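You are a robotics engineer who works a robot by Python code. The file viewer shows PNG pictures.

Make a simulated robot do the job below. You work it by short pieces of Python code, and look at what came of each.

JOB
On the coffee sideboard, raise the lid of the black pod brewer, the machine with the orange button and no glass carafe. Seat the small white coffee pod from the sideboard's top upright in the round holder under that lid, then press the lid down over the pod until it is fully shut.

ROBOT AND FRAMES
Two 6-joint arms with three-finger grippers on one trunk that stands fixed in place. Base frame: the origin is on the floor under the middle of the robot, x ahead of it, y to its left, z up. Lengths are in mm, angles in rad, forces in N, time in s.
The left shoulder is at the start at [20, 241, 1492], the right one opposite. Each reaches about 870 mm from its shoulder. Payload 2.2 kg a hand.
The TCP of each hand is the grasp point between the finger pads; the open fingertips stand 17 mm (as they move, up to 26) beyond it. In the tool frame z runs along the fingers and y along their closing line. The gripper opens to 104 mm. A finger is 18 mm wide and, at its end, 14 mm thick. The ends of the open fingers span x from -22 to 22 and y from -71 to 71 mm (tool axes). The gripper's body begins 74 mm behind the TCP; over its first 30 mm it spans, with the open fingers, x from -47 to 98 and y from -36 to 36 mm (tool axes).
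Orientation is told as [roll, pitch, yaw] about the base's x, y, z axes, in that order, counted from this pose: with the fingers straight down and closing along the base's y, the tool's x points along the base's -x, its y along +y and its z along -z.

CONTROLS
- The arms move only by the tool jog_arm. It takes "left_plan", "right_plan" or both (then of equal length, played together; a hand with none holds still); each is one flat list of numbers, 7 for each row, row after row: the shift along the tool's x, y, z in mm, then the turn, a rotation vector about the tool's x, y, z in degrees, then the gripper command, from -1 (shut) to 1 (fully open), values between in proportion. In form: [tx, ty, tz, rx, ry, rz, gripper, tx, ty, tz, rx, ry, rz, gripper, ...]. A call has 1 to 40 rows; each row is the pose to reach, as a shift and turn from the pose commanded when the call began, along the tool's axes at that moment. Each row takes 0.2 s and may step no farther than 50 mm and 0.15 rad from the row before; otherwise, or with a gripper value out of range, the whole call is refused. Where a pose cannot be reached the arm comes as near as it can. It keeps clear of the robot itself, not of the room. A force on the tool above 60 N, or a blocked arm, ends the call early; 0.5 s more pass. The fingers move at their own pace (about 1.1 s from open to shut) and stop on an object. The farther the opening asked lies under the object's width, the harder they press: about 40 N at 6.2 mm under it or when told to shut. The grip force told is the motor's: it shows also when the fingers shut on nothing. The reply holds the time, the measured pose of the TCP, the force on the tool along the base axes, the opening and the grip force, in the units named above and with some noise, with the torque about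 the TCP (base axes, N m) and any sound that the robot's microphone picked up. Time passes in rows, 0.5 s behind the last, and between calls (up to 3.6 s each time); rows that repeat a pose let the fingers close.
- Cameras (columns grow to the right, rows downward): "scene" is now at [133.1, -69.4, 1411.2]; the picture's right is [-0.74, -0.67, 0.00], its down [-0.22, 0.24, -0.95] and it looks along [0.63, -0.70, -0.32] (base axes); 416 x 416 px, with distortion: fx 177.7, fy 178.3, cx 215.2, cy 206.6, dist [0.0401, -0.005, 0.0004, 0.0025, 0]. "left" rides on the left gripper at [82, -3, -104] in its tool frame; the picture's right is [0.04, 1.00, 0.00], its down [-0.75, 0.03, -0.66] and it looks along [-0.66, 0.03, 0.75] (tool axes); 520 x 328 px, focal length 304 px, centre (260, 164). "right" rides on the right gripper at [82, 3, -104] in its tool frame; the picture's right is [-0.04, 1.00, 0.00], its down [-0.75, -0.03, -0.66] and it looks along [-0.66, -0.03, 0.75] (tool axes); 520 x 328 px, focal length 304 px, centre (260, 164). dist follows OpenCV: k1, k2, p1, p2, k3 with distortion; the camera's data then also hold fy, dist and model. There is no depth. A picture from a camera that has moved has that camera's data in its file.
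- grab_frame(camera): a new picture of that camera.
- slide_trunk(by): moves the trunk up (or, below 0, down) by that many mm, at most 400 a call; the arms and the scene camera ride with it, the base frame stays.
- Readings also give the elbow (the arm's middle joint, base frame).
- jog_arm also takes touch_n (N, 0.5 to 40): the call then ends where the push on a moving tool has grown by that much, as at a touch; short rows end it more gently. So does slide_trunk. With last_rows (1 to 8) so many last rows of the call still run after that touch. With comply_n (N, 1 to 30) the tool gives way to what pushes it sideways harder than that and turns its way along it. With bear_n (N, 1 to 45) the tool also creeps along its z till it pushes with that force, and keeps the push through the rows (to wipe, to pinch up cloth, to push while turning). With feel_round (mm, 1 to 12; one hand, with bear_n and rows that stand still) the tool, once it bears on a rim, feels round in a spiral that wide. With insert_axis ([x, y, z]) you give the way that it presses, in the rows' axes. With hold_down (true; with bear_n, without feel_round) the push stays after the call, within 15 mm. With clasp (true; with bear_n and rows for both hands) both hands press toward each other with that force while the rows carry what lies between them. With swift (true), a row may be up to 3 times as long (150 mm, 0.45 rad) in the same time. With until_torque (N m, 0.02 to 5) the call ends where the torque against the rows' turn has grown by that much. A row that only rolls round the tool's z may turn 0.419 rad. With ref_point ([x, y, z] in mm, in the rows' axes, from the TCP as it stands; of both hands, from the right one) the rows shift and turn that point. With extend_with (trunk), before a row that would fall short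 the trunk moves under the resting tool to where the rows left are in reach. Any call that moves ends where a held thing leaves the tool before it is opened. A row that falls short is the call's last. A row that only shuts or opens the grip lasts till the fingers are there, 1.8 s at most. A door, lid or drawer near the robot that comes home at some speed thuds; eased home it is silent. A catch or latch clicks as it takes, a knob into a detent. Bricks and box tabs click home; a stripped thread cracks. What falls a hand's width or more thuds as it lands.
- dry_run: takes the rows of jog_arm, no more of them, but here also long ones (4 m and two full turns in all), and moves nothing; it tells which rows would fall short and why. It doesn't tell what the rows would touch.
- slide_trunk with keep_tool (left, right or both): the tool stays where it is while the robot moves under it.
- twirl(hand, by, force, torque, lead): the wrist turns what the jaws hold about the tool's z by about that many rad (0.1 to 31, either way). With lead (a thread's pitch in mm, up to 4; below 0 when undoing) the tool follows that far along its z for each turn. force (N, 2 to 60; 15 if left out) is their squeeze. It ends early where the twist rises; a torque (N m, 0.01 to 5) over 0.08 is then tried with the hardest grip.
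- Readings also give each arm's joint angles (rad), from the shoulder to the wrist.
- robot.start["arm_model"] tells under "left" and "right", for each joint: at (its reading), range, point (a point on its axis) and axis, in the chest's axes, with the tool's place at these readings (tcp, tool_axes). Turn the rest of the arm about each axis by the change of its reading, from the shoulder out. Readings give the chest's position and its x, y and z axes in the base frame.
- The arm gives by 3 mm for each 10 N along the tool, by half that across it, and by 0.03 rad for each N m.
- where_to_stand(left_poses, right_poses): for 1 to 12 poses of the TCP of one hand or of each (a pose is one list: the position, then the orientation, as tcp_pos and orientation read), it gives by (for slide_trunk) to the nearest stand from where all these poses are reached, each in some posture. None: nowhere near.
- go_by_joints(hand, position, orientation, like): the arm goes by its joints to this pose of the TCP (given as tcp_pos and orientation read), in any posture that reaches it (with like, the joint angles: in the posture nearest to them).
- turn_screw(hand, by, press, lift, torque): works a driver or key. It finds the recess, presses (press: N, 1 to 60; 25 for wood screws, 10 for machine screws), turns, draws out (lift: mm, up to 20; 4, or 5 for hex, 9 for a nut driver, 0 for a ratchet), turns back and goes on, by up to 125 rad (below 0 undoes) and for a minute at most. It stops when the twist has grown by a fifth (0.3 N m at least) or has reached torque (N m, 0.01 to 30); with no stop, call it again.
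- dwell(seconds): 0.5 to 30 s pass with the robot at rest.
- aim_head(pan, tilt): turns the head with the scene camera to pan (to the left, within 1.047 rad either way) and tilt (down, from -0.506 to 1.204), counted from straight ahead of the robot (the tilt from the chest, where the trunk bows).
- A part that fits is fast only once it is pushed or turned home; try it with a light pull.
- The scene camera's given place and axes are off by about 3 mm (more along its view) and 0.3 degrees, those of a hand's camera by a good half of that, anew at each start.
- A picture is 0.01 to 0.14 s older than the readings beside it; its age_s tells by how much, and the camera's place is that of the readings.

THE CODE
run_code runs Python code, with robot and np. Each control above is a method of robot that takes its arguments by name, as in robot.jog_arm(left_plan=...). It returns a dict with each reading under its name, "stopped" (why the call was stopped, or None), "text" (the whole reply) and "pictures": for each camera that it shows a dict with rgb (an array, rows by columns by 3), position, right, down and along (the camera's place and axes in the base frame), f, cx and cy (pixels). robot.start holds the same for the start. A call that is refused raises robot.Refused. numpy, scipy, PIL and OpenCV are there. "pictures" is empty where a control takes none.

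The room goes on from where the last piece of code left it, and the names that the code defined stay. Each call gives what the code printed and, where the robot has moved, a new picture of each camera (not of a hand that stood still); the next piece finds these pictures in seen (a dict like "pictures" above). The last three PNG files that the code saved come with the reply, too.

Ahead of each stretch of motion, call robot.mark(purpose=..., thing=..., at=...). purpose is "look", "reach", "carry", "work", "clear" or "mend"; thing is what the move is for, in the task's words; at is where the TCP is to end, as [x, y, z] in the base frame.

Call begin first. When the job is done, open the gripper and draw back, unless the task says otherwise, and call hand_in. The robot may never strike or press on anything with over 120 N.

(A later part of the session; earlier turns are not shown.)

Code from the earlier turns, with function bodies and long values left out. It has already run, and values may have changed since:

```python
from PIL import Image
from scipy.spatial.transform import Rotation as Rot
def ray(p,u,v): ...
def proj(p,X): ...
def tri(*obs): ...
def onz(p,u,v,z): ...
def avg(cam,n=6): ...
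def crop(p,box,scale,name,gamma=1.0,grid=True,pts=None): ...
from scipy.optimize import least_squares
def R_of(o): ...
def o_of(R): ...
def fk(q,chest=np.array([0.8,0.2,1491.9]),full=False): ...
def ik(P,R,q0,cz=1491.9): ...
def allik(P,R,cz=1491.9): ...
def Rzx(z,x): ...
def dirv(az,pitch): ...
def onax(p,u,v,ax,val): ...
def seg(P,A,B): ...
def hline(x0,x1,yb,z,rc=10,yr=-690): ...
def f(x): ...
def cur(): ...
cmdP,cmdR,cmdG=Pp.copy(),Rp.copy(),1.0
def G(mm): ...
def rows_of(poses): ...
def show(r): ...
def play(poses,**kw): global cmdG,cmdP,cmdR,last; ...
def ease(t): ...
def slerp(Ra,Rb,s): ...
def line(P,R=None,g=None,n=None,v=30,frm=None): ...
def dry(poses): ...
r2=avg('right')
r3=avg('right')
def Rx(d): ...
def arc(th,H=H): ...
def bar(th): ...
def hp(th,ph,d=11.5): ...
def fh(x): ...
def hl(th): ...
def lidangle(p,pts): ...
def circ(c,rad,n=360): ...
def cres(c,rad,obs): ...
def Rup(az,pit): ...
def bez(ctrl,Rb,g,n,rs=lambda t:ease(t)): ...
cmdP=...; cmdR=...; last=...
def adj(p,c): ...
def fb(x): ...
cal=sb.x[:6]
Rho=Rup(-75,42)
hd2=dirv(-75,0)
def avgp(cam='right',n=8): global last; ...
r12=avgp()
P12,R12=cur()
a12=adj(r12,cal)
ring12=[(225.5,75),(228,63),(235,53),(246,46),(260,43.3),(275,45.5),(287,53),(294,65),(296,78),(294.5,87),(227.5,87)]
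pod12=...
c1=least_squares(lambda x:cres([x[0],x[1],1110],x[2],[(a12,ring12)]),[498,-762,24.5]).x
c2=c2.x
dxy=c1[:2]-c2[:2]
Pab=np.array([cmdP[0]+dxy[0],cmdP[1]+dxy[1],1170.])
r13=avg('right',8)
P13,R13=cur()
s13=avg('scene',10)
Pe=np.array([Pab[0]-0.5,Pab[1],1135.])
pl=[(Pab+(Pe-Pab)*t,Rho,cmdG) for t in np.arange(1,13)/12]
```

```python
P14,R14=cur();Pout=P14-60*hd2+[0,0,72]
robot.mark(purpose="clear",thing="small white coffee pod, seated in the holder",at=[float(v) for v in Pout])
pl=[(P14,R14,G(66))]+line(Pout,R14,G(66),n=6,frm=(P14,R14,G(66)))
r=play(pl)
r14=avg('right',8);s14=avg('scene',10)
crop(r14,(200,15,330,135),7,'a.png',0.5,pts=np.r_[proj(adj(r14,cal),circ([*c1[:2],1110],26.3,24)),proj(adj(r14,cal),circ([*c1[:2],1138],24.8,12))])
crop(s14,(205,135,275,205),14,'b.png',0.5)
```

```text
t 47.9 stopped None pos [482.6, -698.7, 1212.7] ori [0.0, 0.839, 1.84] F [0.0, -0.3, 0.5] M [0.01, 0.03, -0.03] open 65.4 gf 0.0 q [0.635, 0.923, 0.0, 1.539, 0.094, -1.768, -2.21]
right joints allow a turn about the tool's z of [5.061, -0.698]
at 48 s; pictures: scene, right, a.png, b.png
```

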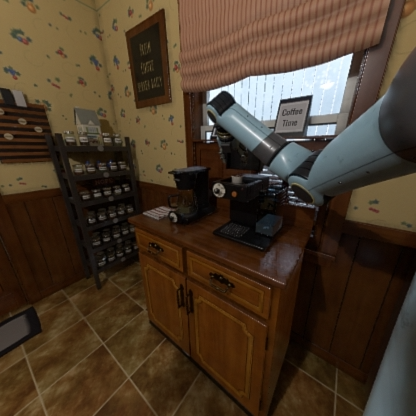

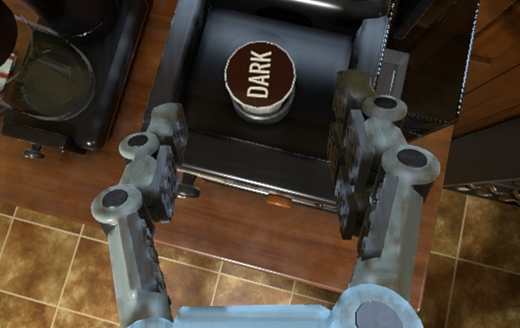

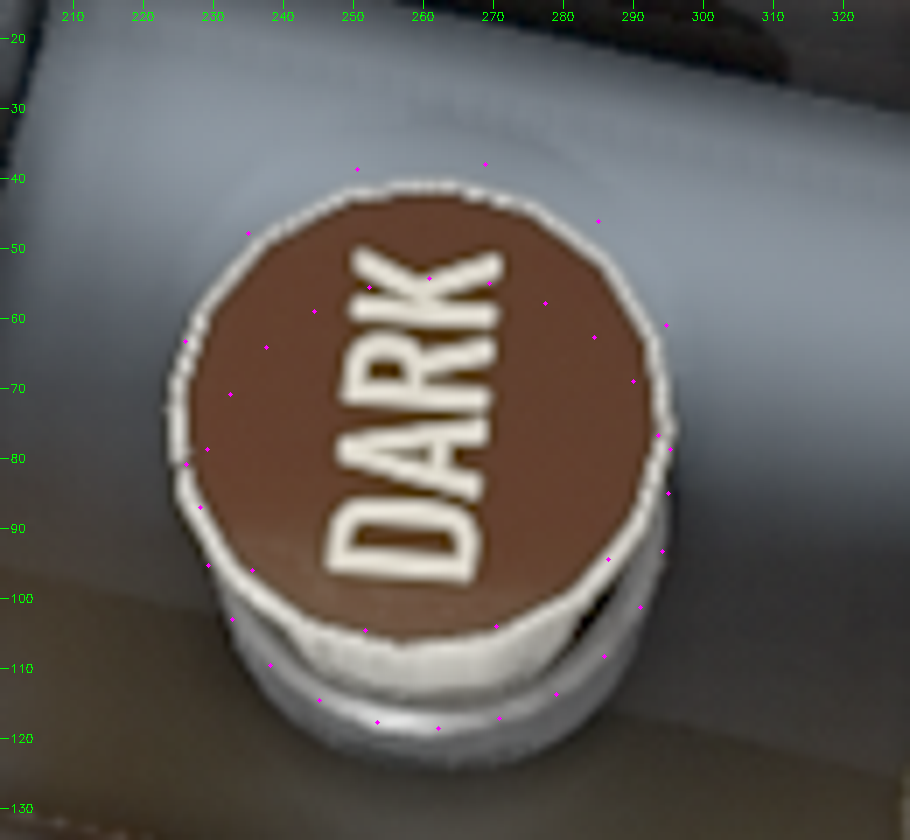

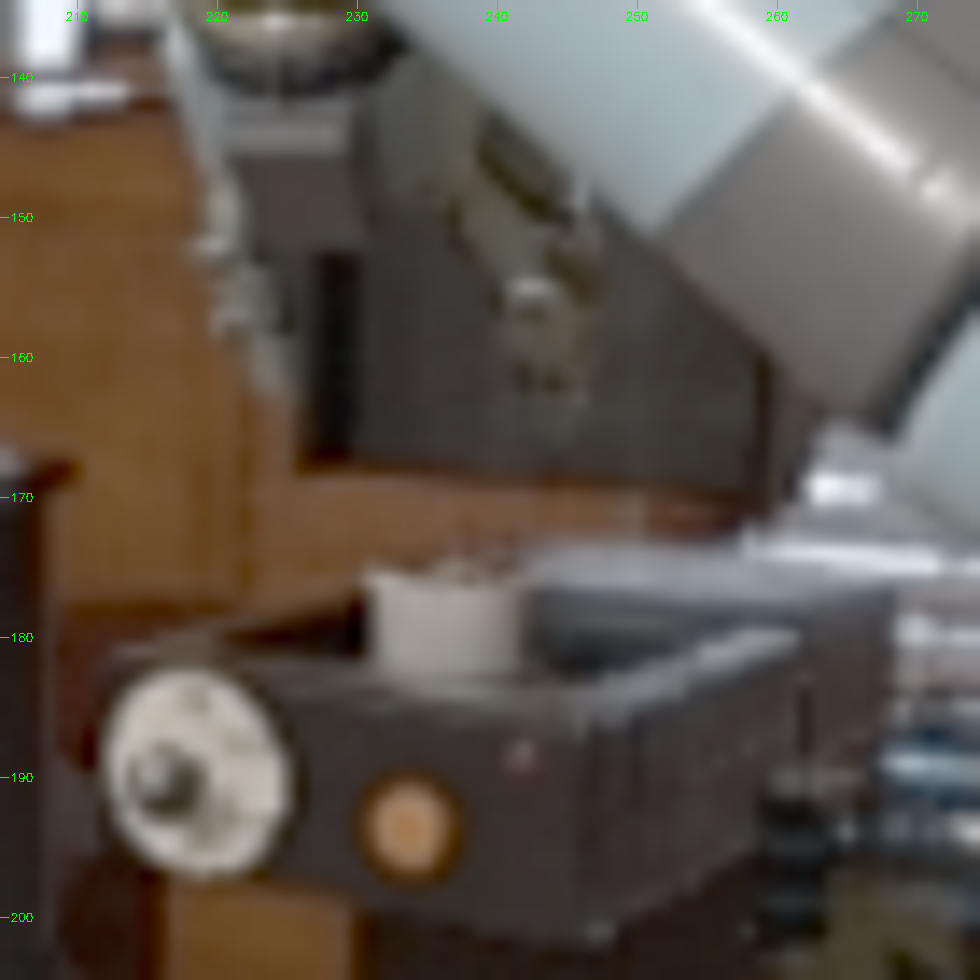

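```python
q=np.array(last['right_joint angles'])
Pq,Rq=hp(90.5,40,48)
pl=bez([[488,-690,1300],[498,-730,1385],Pq],Rq,G(24),19,rs=lambda t:np.interp(t,[0,.08,.85,1],[0,.05,.95,1]))
for P,R,g in pl[0::2]:
    q,e=ik(P,R,q,1342);cam=[P+R@np.array(c) for c in ([98,36,-74],[98,-36,-74],[9,-50,22],[22,50,22])];print(P,q,round(e,1),'min y',min(c[1] for c in cam).round())
for th,ph in [(90,40),(75,43),(60,42),(45,36),(30,26),(15,14),(0,2)]:
    P,R=hp(th,ph);q,e=ik(P,R,q,1342);print(th,ph,P,q,round(e,1))
print(max(Rot.from_matrix(a[1].T@b[1]).magnitude() for a,b in zip(pl,pl[1:])))
d=robot.dry_run(right_plan=rows_of(pl+[(*hp(th,ph),0) for th,ph in [(90.5,40),(75,43),(60,42),(45,36),(30,26),(15,14),(0,2)]]));print(d['text'])
if 'every row' in d['text']:
    robot.mark(purpose="reach",thing="handle of the pod brewer's open lid",at=[float(v) for v in hp(90.5,40,11)[0]])
    r=play(pl)
```

```text
[ 482.21 -698.93 1217.04] [ 0.64  0.9   0.    1.52  0.06 -1.77 -2.17] 0.0 min y -741.0
[ 483.31 -697.96 1232.03] [ 0.69  0.88  0.    1.52  0.   -1.8  -2.02] 0.0 min y -733.0
[ 485.41 -698.6  1258.09] [ 0.77  0.84  0.    1.49 -0.08 -1.83 -1.88] 0.0 min y -726.0
[ 488.29 -703.65 1289.93] [ 0.89  0.8   0.    1.43 -0.18 -1.85 -1.76] 0.0 min y -737.0
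[ 491.51 -714.49 1320.98] [ 1.01  0.77  0.    1.34 -0.28 -1.84 -1.63] 0.0 min y -754.0
[ 494.47 -730.47 1344.83] [ 1.13  0.74  0.    1.22 -0.36 -1.8  -1.47] 0.0 min y -775.0
[ 496.65 -749.16 1357.48] [ 1.23  0.72  0.    1.09 -0.43 -1.74 -1.29] 0.0 min y -797.0
[ 497.84 -767.05 1359.32] [ 1.3   0.72  0.    0.96 -0.48 -1.69 -1.08] 0.0 min y -816.0
[ 498.24 -780.3  1355.32] [ 1.35  0.72  0.    0.86 -0.5  -1.64 -0.92] 0.0 min y -830.0
[ 498.3  -785.39 1352.66] [ 1.36  0.72  0.    0.82 -0.51 -1.62 -0.86] 0.0 min y -834.0
90 40 [ 498.3  -811.85 1329.08] [ 1.38  0.74  0.    0.7  -0.5  -1.51 -0.83] 0.0
75 43 [ 498.3  -768.05 1320.1 ] [ 1.25  0.73  0.    0.92 -0.42 -1.7  -0.82] 0.0
60 42 [ 498.3  -727.66 1299.41] [ 1.1   0.71  0.    1.14 -0.38 -1.81 -0.77] 0.0
45 36 [ 498.3  -693.34 1268.2 ] [ 0.92  0.68  0.    1.33 -0.43 -1.84 -0.7 ] 0.0
30 26 [ 498.3  -667.73 1228.57] [ 0.73  0.61  0.    1.45 -0.59 -1.77 -0.61] 0.0
15 14 [ 498.3  -652.97 1183.31] [ 0.58  0.53  0.    1.46 -0.83 -1.63 -0.48] 0.0
0 2 [ 498.3  -650.31 1135.8 ] [ 0.48  0.46  0.    1.35 -1.09 -1.48 -0.28] 0.0
0.10812184084043855
every row is in reach
t 52.1 stopped None pos [498.4, -785.7, 1350.6] ori [-0.873, 0.005, -0.006] F [0.9, -0.1, 0.0] M [0.03, 0.03, 0.01] open 25.6 gf 0.0 q [1.367, 0.723, 0.0, 0.836, -0.51, -1.634, -0.86]
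right joints allow a turn about the tool's z of [3.84, -2.094]
at 52 s; pictures: scene, right
```

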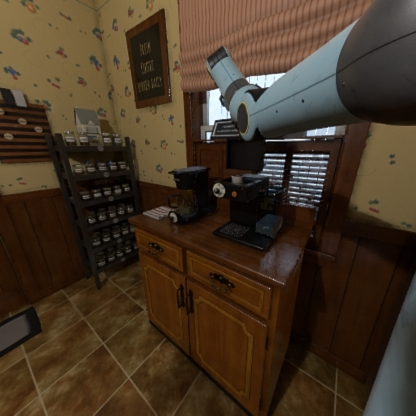

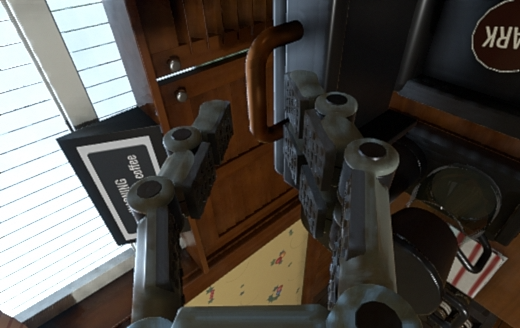

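```python
P15,R15=cur();r15=avg('right',3)
e,th=lidangle(r15,[(254.5,80),(256.5,112),(295,30.5),(275,37.5)]);print(e,th,R15.T@(bar(th)-P15))
pl=[(*hp(90.5,40,d),G(g)) for d,g in [(42,24),(31,21),(20,17),(13,14),(11,10),(11,9)]]
r=play(pl)
```

```text
0.9938977247708919 91.25 [-0.28 -2.93 48.08]
t 53.5 stopped None pos [498.2, -813.1, 1329.4] ori [-0.872, -0.006, -0.011] F [0.9, 0.1, 5.0] M [-0.01, -0.22, -0.14] open 10.8 gf 17.9 q [1.395, 0.745, 0.0, 0.702, -0.504, -1.517, -0.82]
right joints allow a turn about the tool's z of [3.84, -2.094]
at 54 s; pictures: scene, right
```

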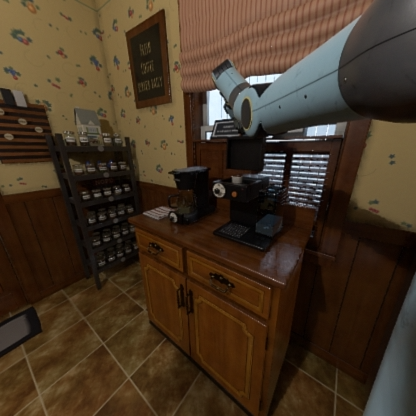

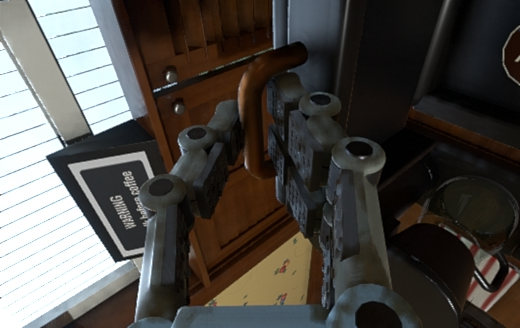

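```python
robot.mark(purpose="work",thing="lid of the pod brewer (press shut over the pod)",at=[498,-650,1135])
def PH(t): return np.interp(t,[-5,0,15,30,45,60,75,90.5],[-3,1,14,25,33,38,40,40])
n=18
ths=90.5+(10-90.5)*ease(np.arange(1,n+1)/n)
pl=[(*hp(t,PH(t),np.interp(t,[10,80,90.5],[11,12,11])),G(9)) for t in ths]
r=play(pl)
r16=avg('right',4);P16,R16=cur();print(R16.T@(bar(10)-P16))
```

```text
t 55.5 stopped stopped in row 8 (right hand): the held thing left the tool; the commanded pose is now the measured one pos [497.7, -727.5, 1296.9] ori [-0.91, 0.003, -0.003] F [0.3, -1.0, 0.3] M [0.02, 0.01, 0.01] open 9.2 gf 0.1 q [1.052, 0.716, 0.0, 1.201, -0.417, -1.796, -0.759]
right joints allow a turn about the tool's z of [3.665, -2.094]
stopped in row 8 (right hand) the held thing left the tool; the commanded pose is now the measured one
[ -0.8  143.86  28.92]
at 56 s; pictures: scene, right
```

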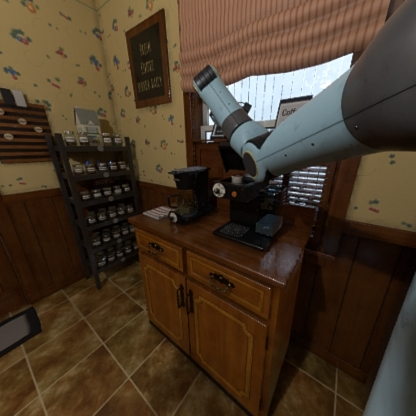

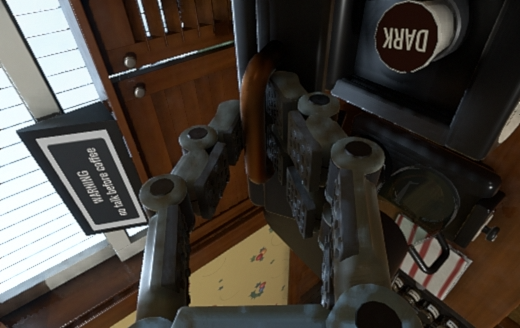

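```python
e,th=lidangle(r16,[(254,100),(257,150),(275,52),(258,72)]);print(e,th,R16.T@(bar(th)-P16))
th0=59.4;n=12
ths=th0+(10-th0)*ease(np.arange(1,n+1)/n)
r=play([(*hp(t,PH(t),11.5),G(9)) for t in ths])
r17=avg('right',4);P17,R17=cur();print(R17.T@(bar(10)-P17))
```

```text
1.1202881004577914 60.0 [-0.64 -1.25 10.06]
t 58.4 stopped None pos [499.3, -651.9, 1166.7] ori [-1.399, 0.005, 0.001] F [0.6, 0.6, 0.3] M [0.02, -0.01, 0.01] open 9.2 gf 0.1 q [0.539, 0.513, 0.0, 1.452, -0.906, -1.581, -0.431]
right joints allow a turn about the tool's z of [3.316, -2.443]
[ 1.   -0.62 10.18]
at 58 s; pictures: scene, right
```

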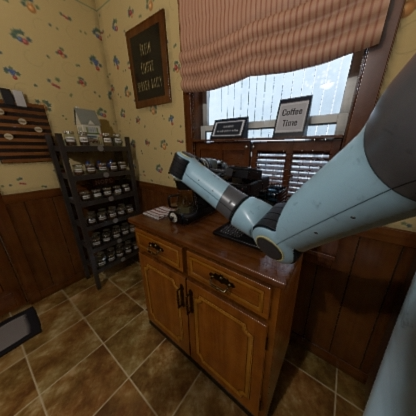

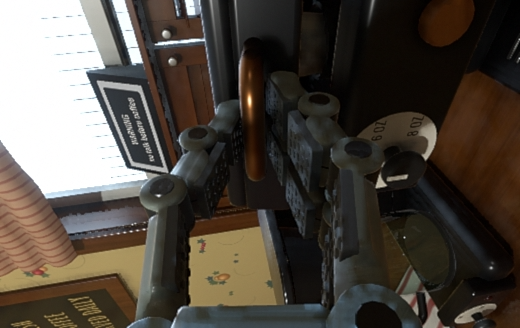

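```python
ths=[8.5,7,5.5,4,3,2,1.2,0.5,0,-0.5,-1,-1.5,-2]
r=play([(*hp(t,max(PH(t),1),11.5),G(9)) for t in ths],touch_n=12)
print([l for l in r['text'].split('\n') if 'sound' in l or 'heard' in l or 'click' in l])
r18=avg('right',6);P18,R18=cur()
crop(r18,(170,0,450,230),3.6,'a.png',0.45);crop(r3,(170,0,450,230),3.6,'b.png',0.45)
```

```text
t 61.2 stopped None pos [500.6, -650.8, 1132.4] ori [-1.557, -0.002, 0.002] F [0.1, 1.0, 6.4] M [-0.07, 0.07, -0.04] open 9.7 gf 2.4 q [0.48, 0.463, 0.0, 1.34, -1.105, -1.471, -0.258]
right joints allow a turn about the tool's z of [3.142, -2.618]
heard thud
['heard: thud']
at 61 s; pictures: scene, right, a.png, b.png
```

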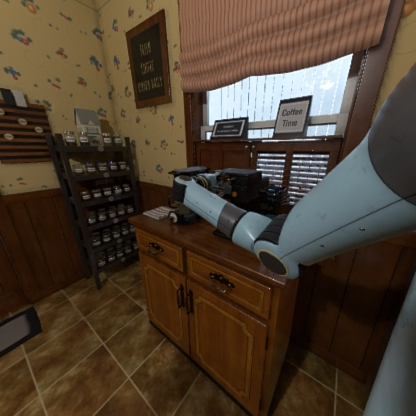

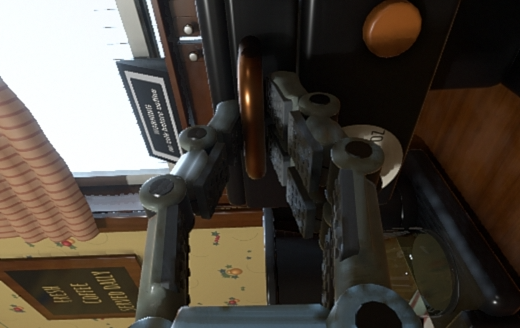

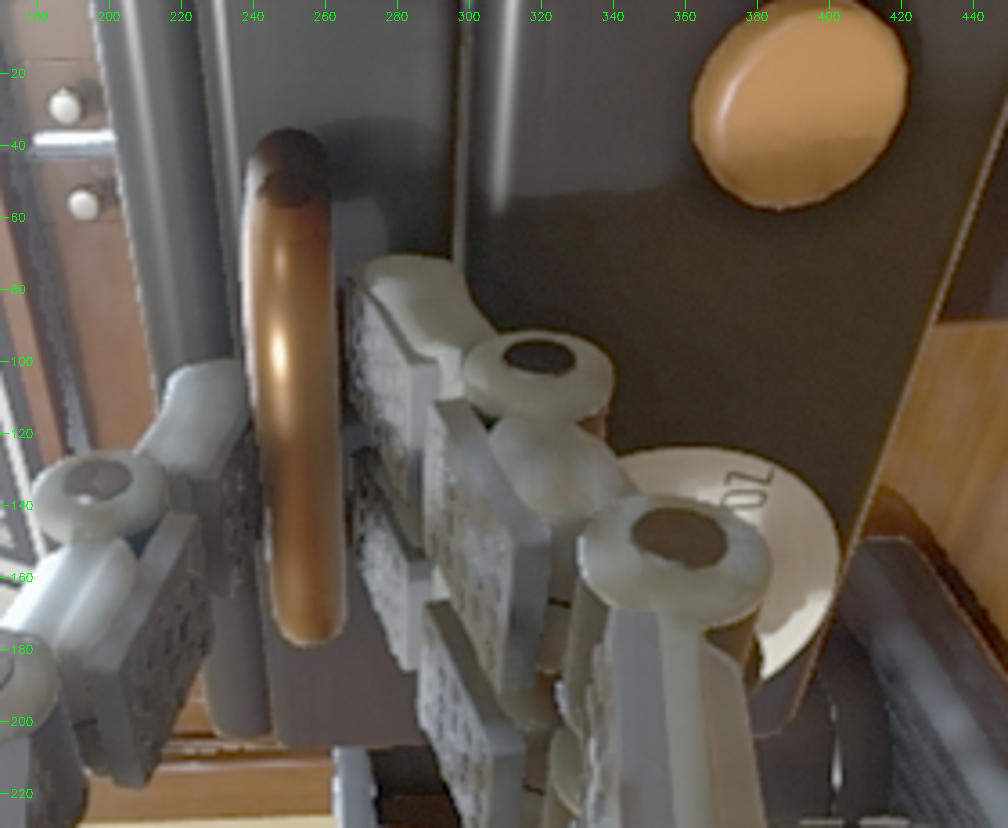

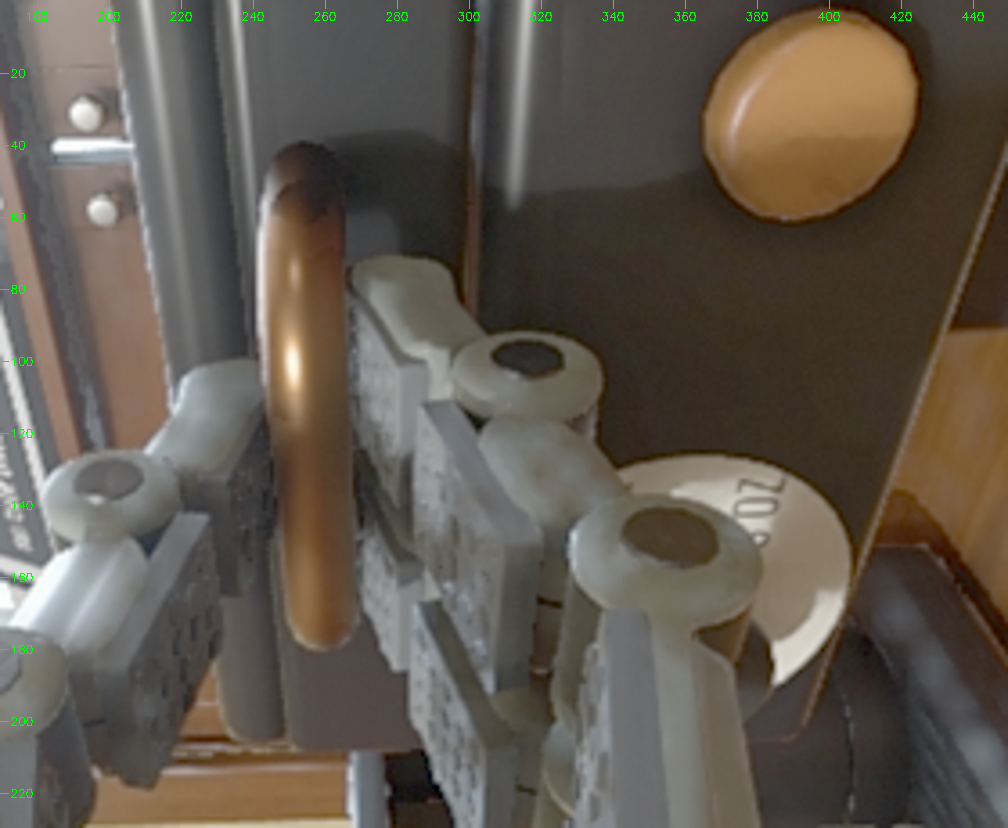

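```python
from scipy.ndimage import map_coordinates
def rect(p,y=-688.5):
    xs=np.arange(440,590,0.25);zs=np.arange(1170,1045,-0.25)
    X,Z=np.meshgrid(xs,zs);uv=proj(adj(p,cal),np.stack([X.ravel(),0*X.ravel()+y,Z.ravel()],1))
    im=np.stack([map_coordinates(p['rgb'][...,c],[uv[:,1],uv[:,0]],order=1).reshape(X.shape) for c in range(3)],2)
    return ((im/255)**.45*255).astype(np.uint8)
ims=[rect(p) for p in (r2,r3,r18)]
Image.fromarray(np.concatenate([i[:,20:200] for i in ims],1)).resize((1080,1000),Image.BICUBIC).save('a.png')
```

```text
at 61 s; pictures: a.png
```

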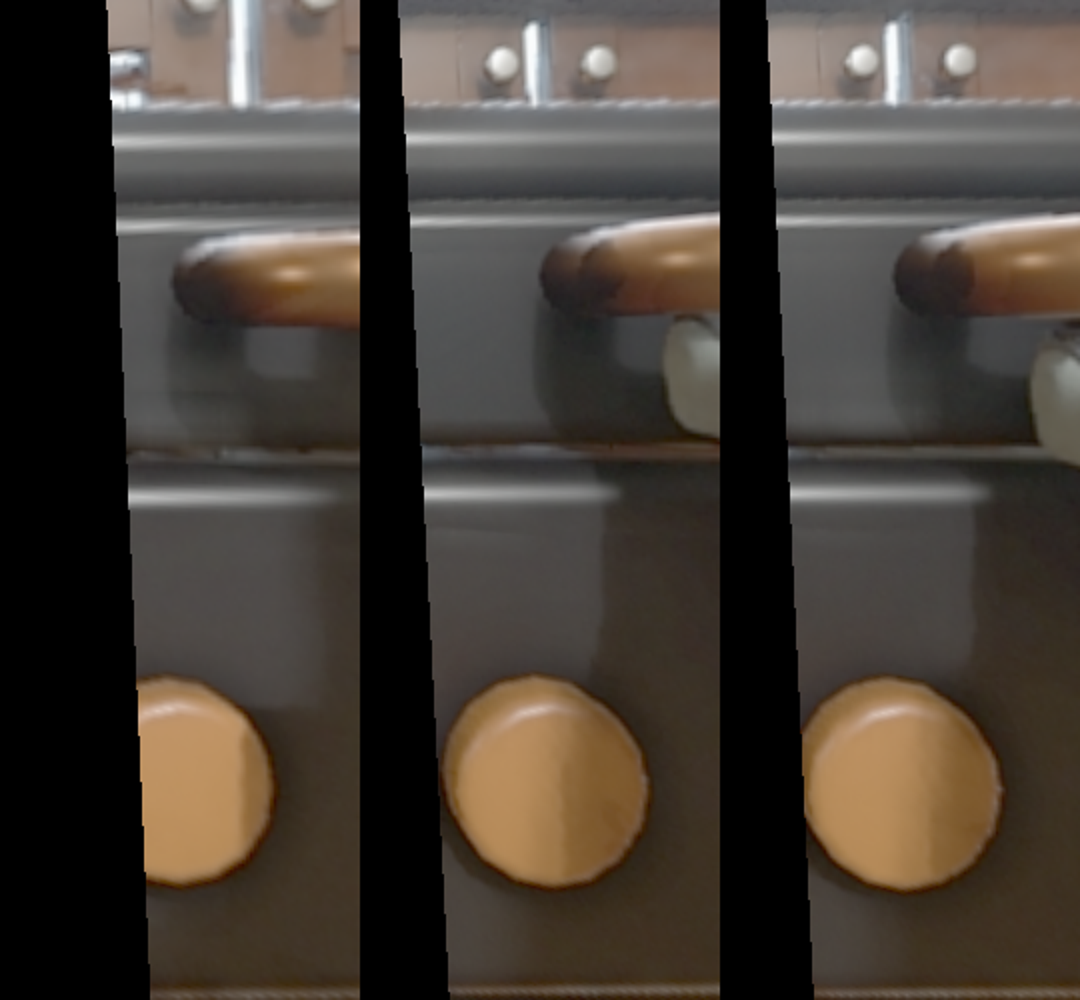

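```python
Pc=cmdP.copy();Rc=cmdR.copy()
r=play([(Pc-[0,0,dz],Rc,G(9)) for dz in (1.5,3,4.5,6,7)],touch_n=11)
r19=avg('right',6)
ims=[rect(p) for p in (r2,r18,r19)]
Image.fromarray(np.concatenate([i[:,20:200] for i in ims],1)).resize((1080,1000),Image.BICUBIC).save('a.png')
```

```text
t 62.8 stopped stopped in row 5 (right hand): the force on the tool changed by as much as was asked; the commanded pose now lies on the row's line, as far along as the tool got pos [500.1, -652.8, 1132.6] ori [-1.565, -0.002, 0.003] F [-0.1, 0.2, 5.1] M [-0.05, 0.04, 0.03] open 9.7 gf 1.6 q [0.482, 0.461, 0.0, 1.333, -1.114, -1.464, -0.255]
right joints allow a turn about the tool's z of [3.142, -2.618]
stopped in row 5 (right hand) the force on the tool changed by as much as was asked; the commanded pose now lies on the row's line, as far along as the tool got
at 63 s; pictures: scene, a.png
```

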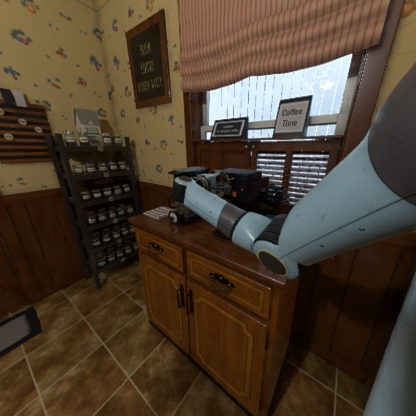

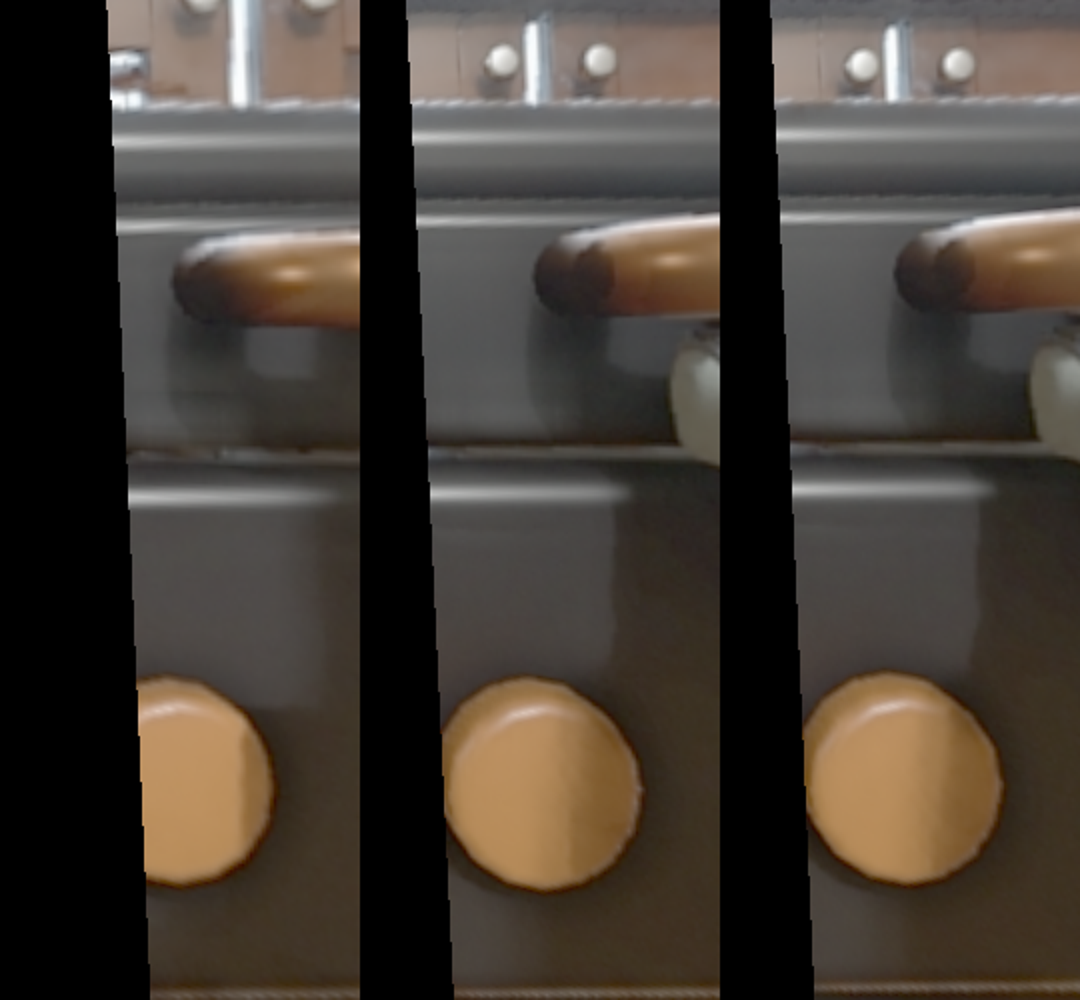

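```python
P20,R20=cur();Pend=np.array([498,-545,1145.])
robot.mark(purpose="clear",thing="lid of the pod brewer, now shut",at=Pend.tolist())
P20b=P20+[0,0,1.5]
pl=[(P20b,R20,G(30))]+line(Pend,R20,G(60),n=7,frm=(P20b,R20,G(30)))
r=play(pl)
r21=avg('right',6);s21=avg('scene',6)
ims=[rect(p) for p in (r2,r21)]
Image.fromarray(np.concatenate([i[:,20:590] for i in ims],1)).save('a.png')
crop(s21,(130,130,330,280),5,'b.png',0.55)
print(r['left_force'],r['left_tcp_pos'])
```

```text
t 65.1 stopped None pos [500.1, -543.7, 1145.0] ori [-1.552, 0.0, 0.003] F [-0.2, 0.3, -0.1] M [0.01, -0.03, 0.01] open 60.7 gf 0.1 q [0.457, 0.234, 0.0, 1.524, -1.318, -1.566, -0.4]
right joints allow a turn about the tool's z of [3.316, -2.618]
[0.3, -0.5, -0.7] [612.9, 242.4, 1049.4]
at 65 s; pictures: scene, right, a.png, b.png
```

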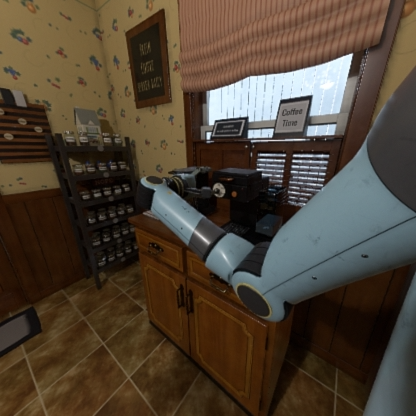

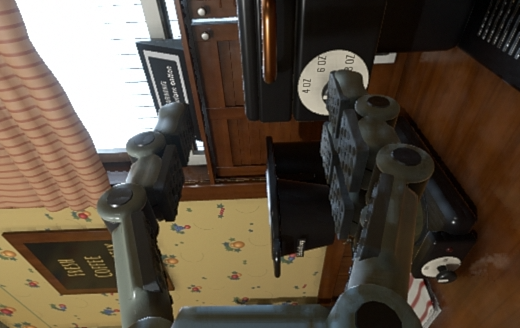

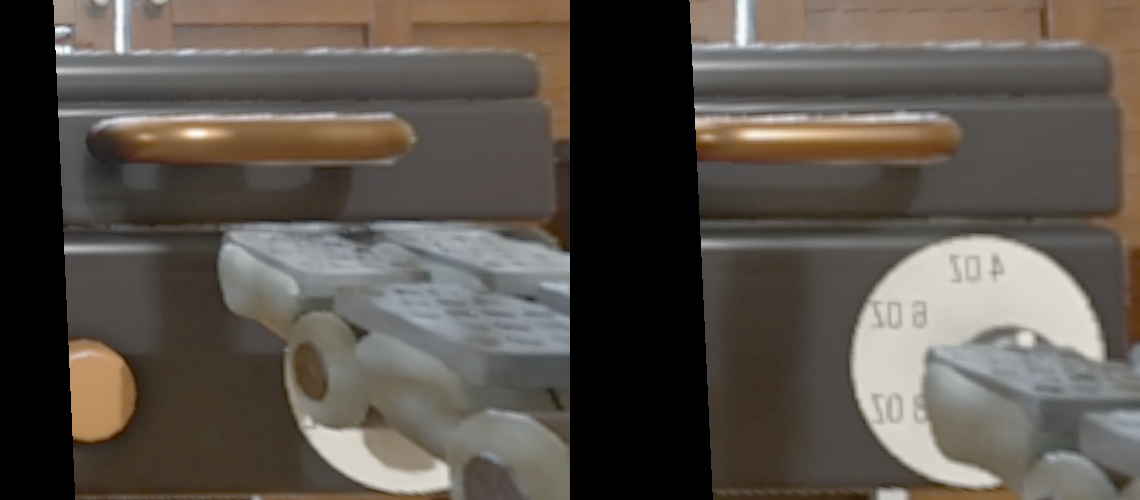

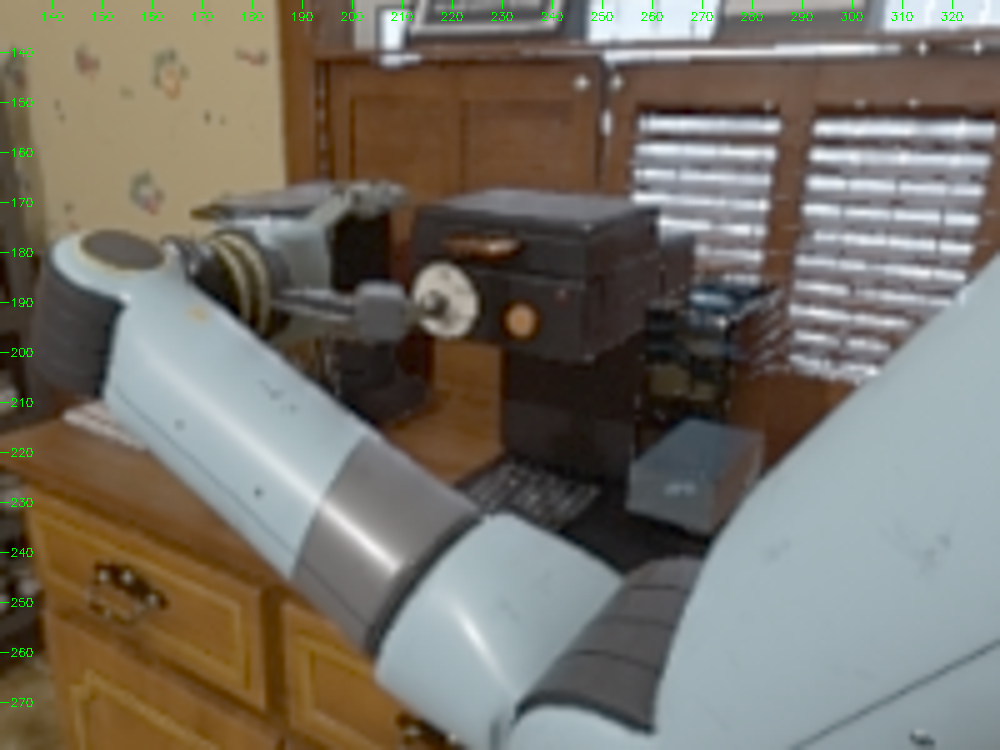

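Request:
hand_in()

```text
Handed in.
```

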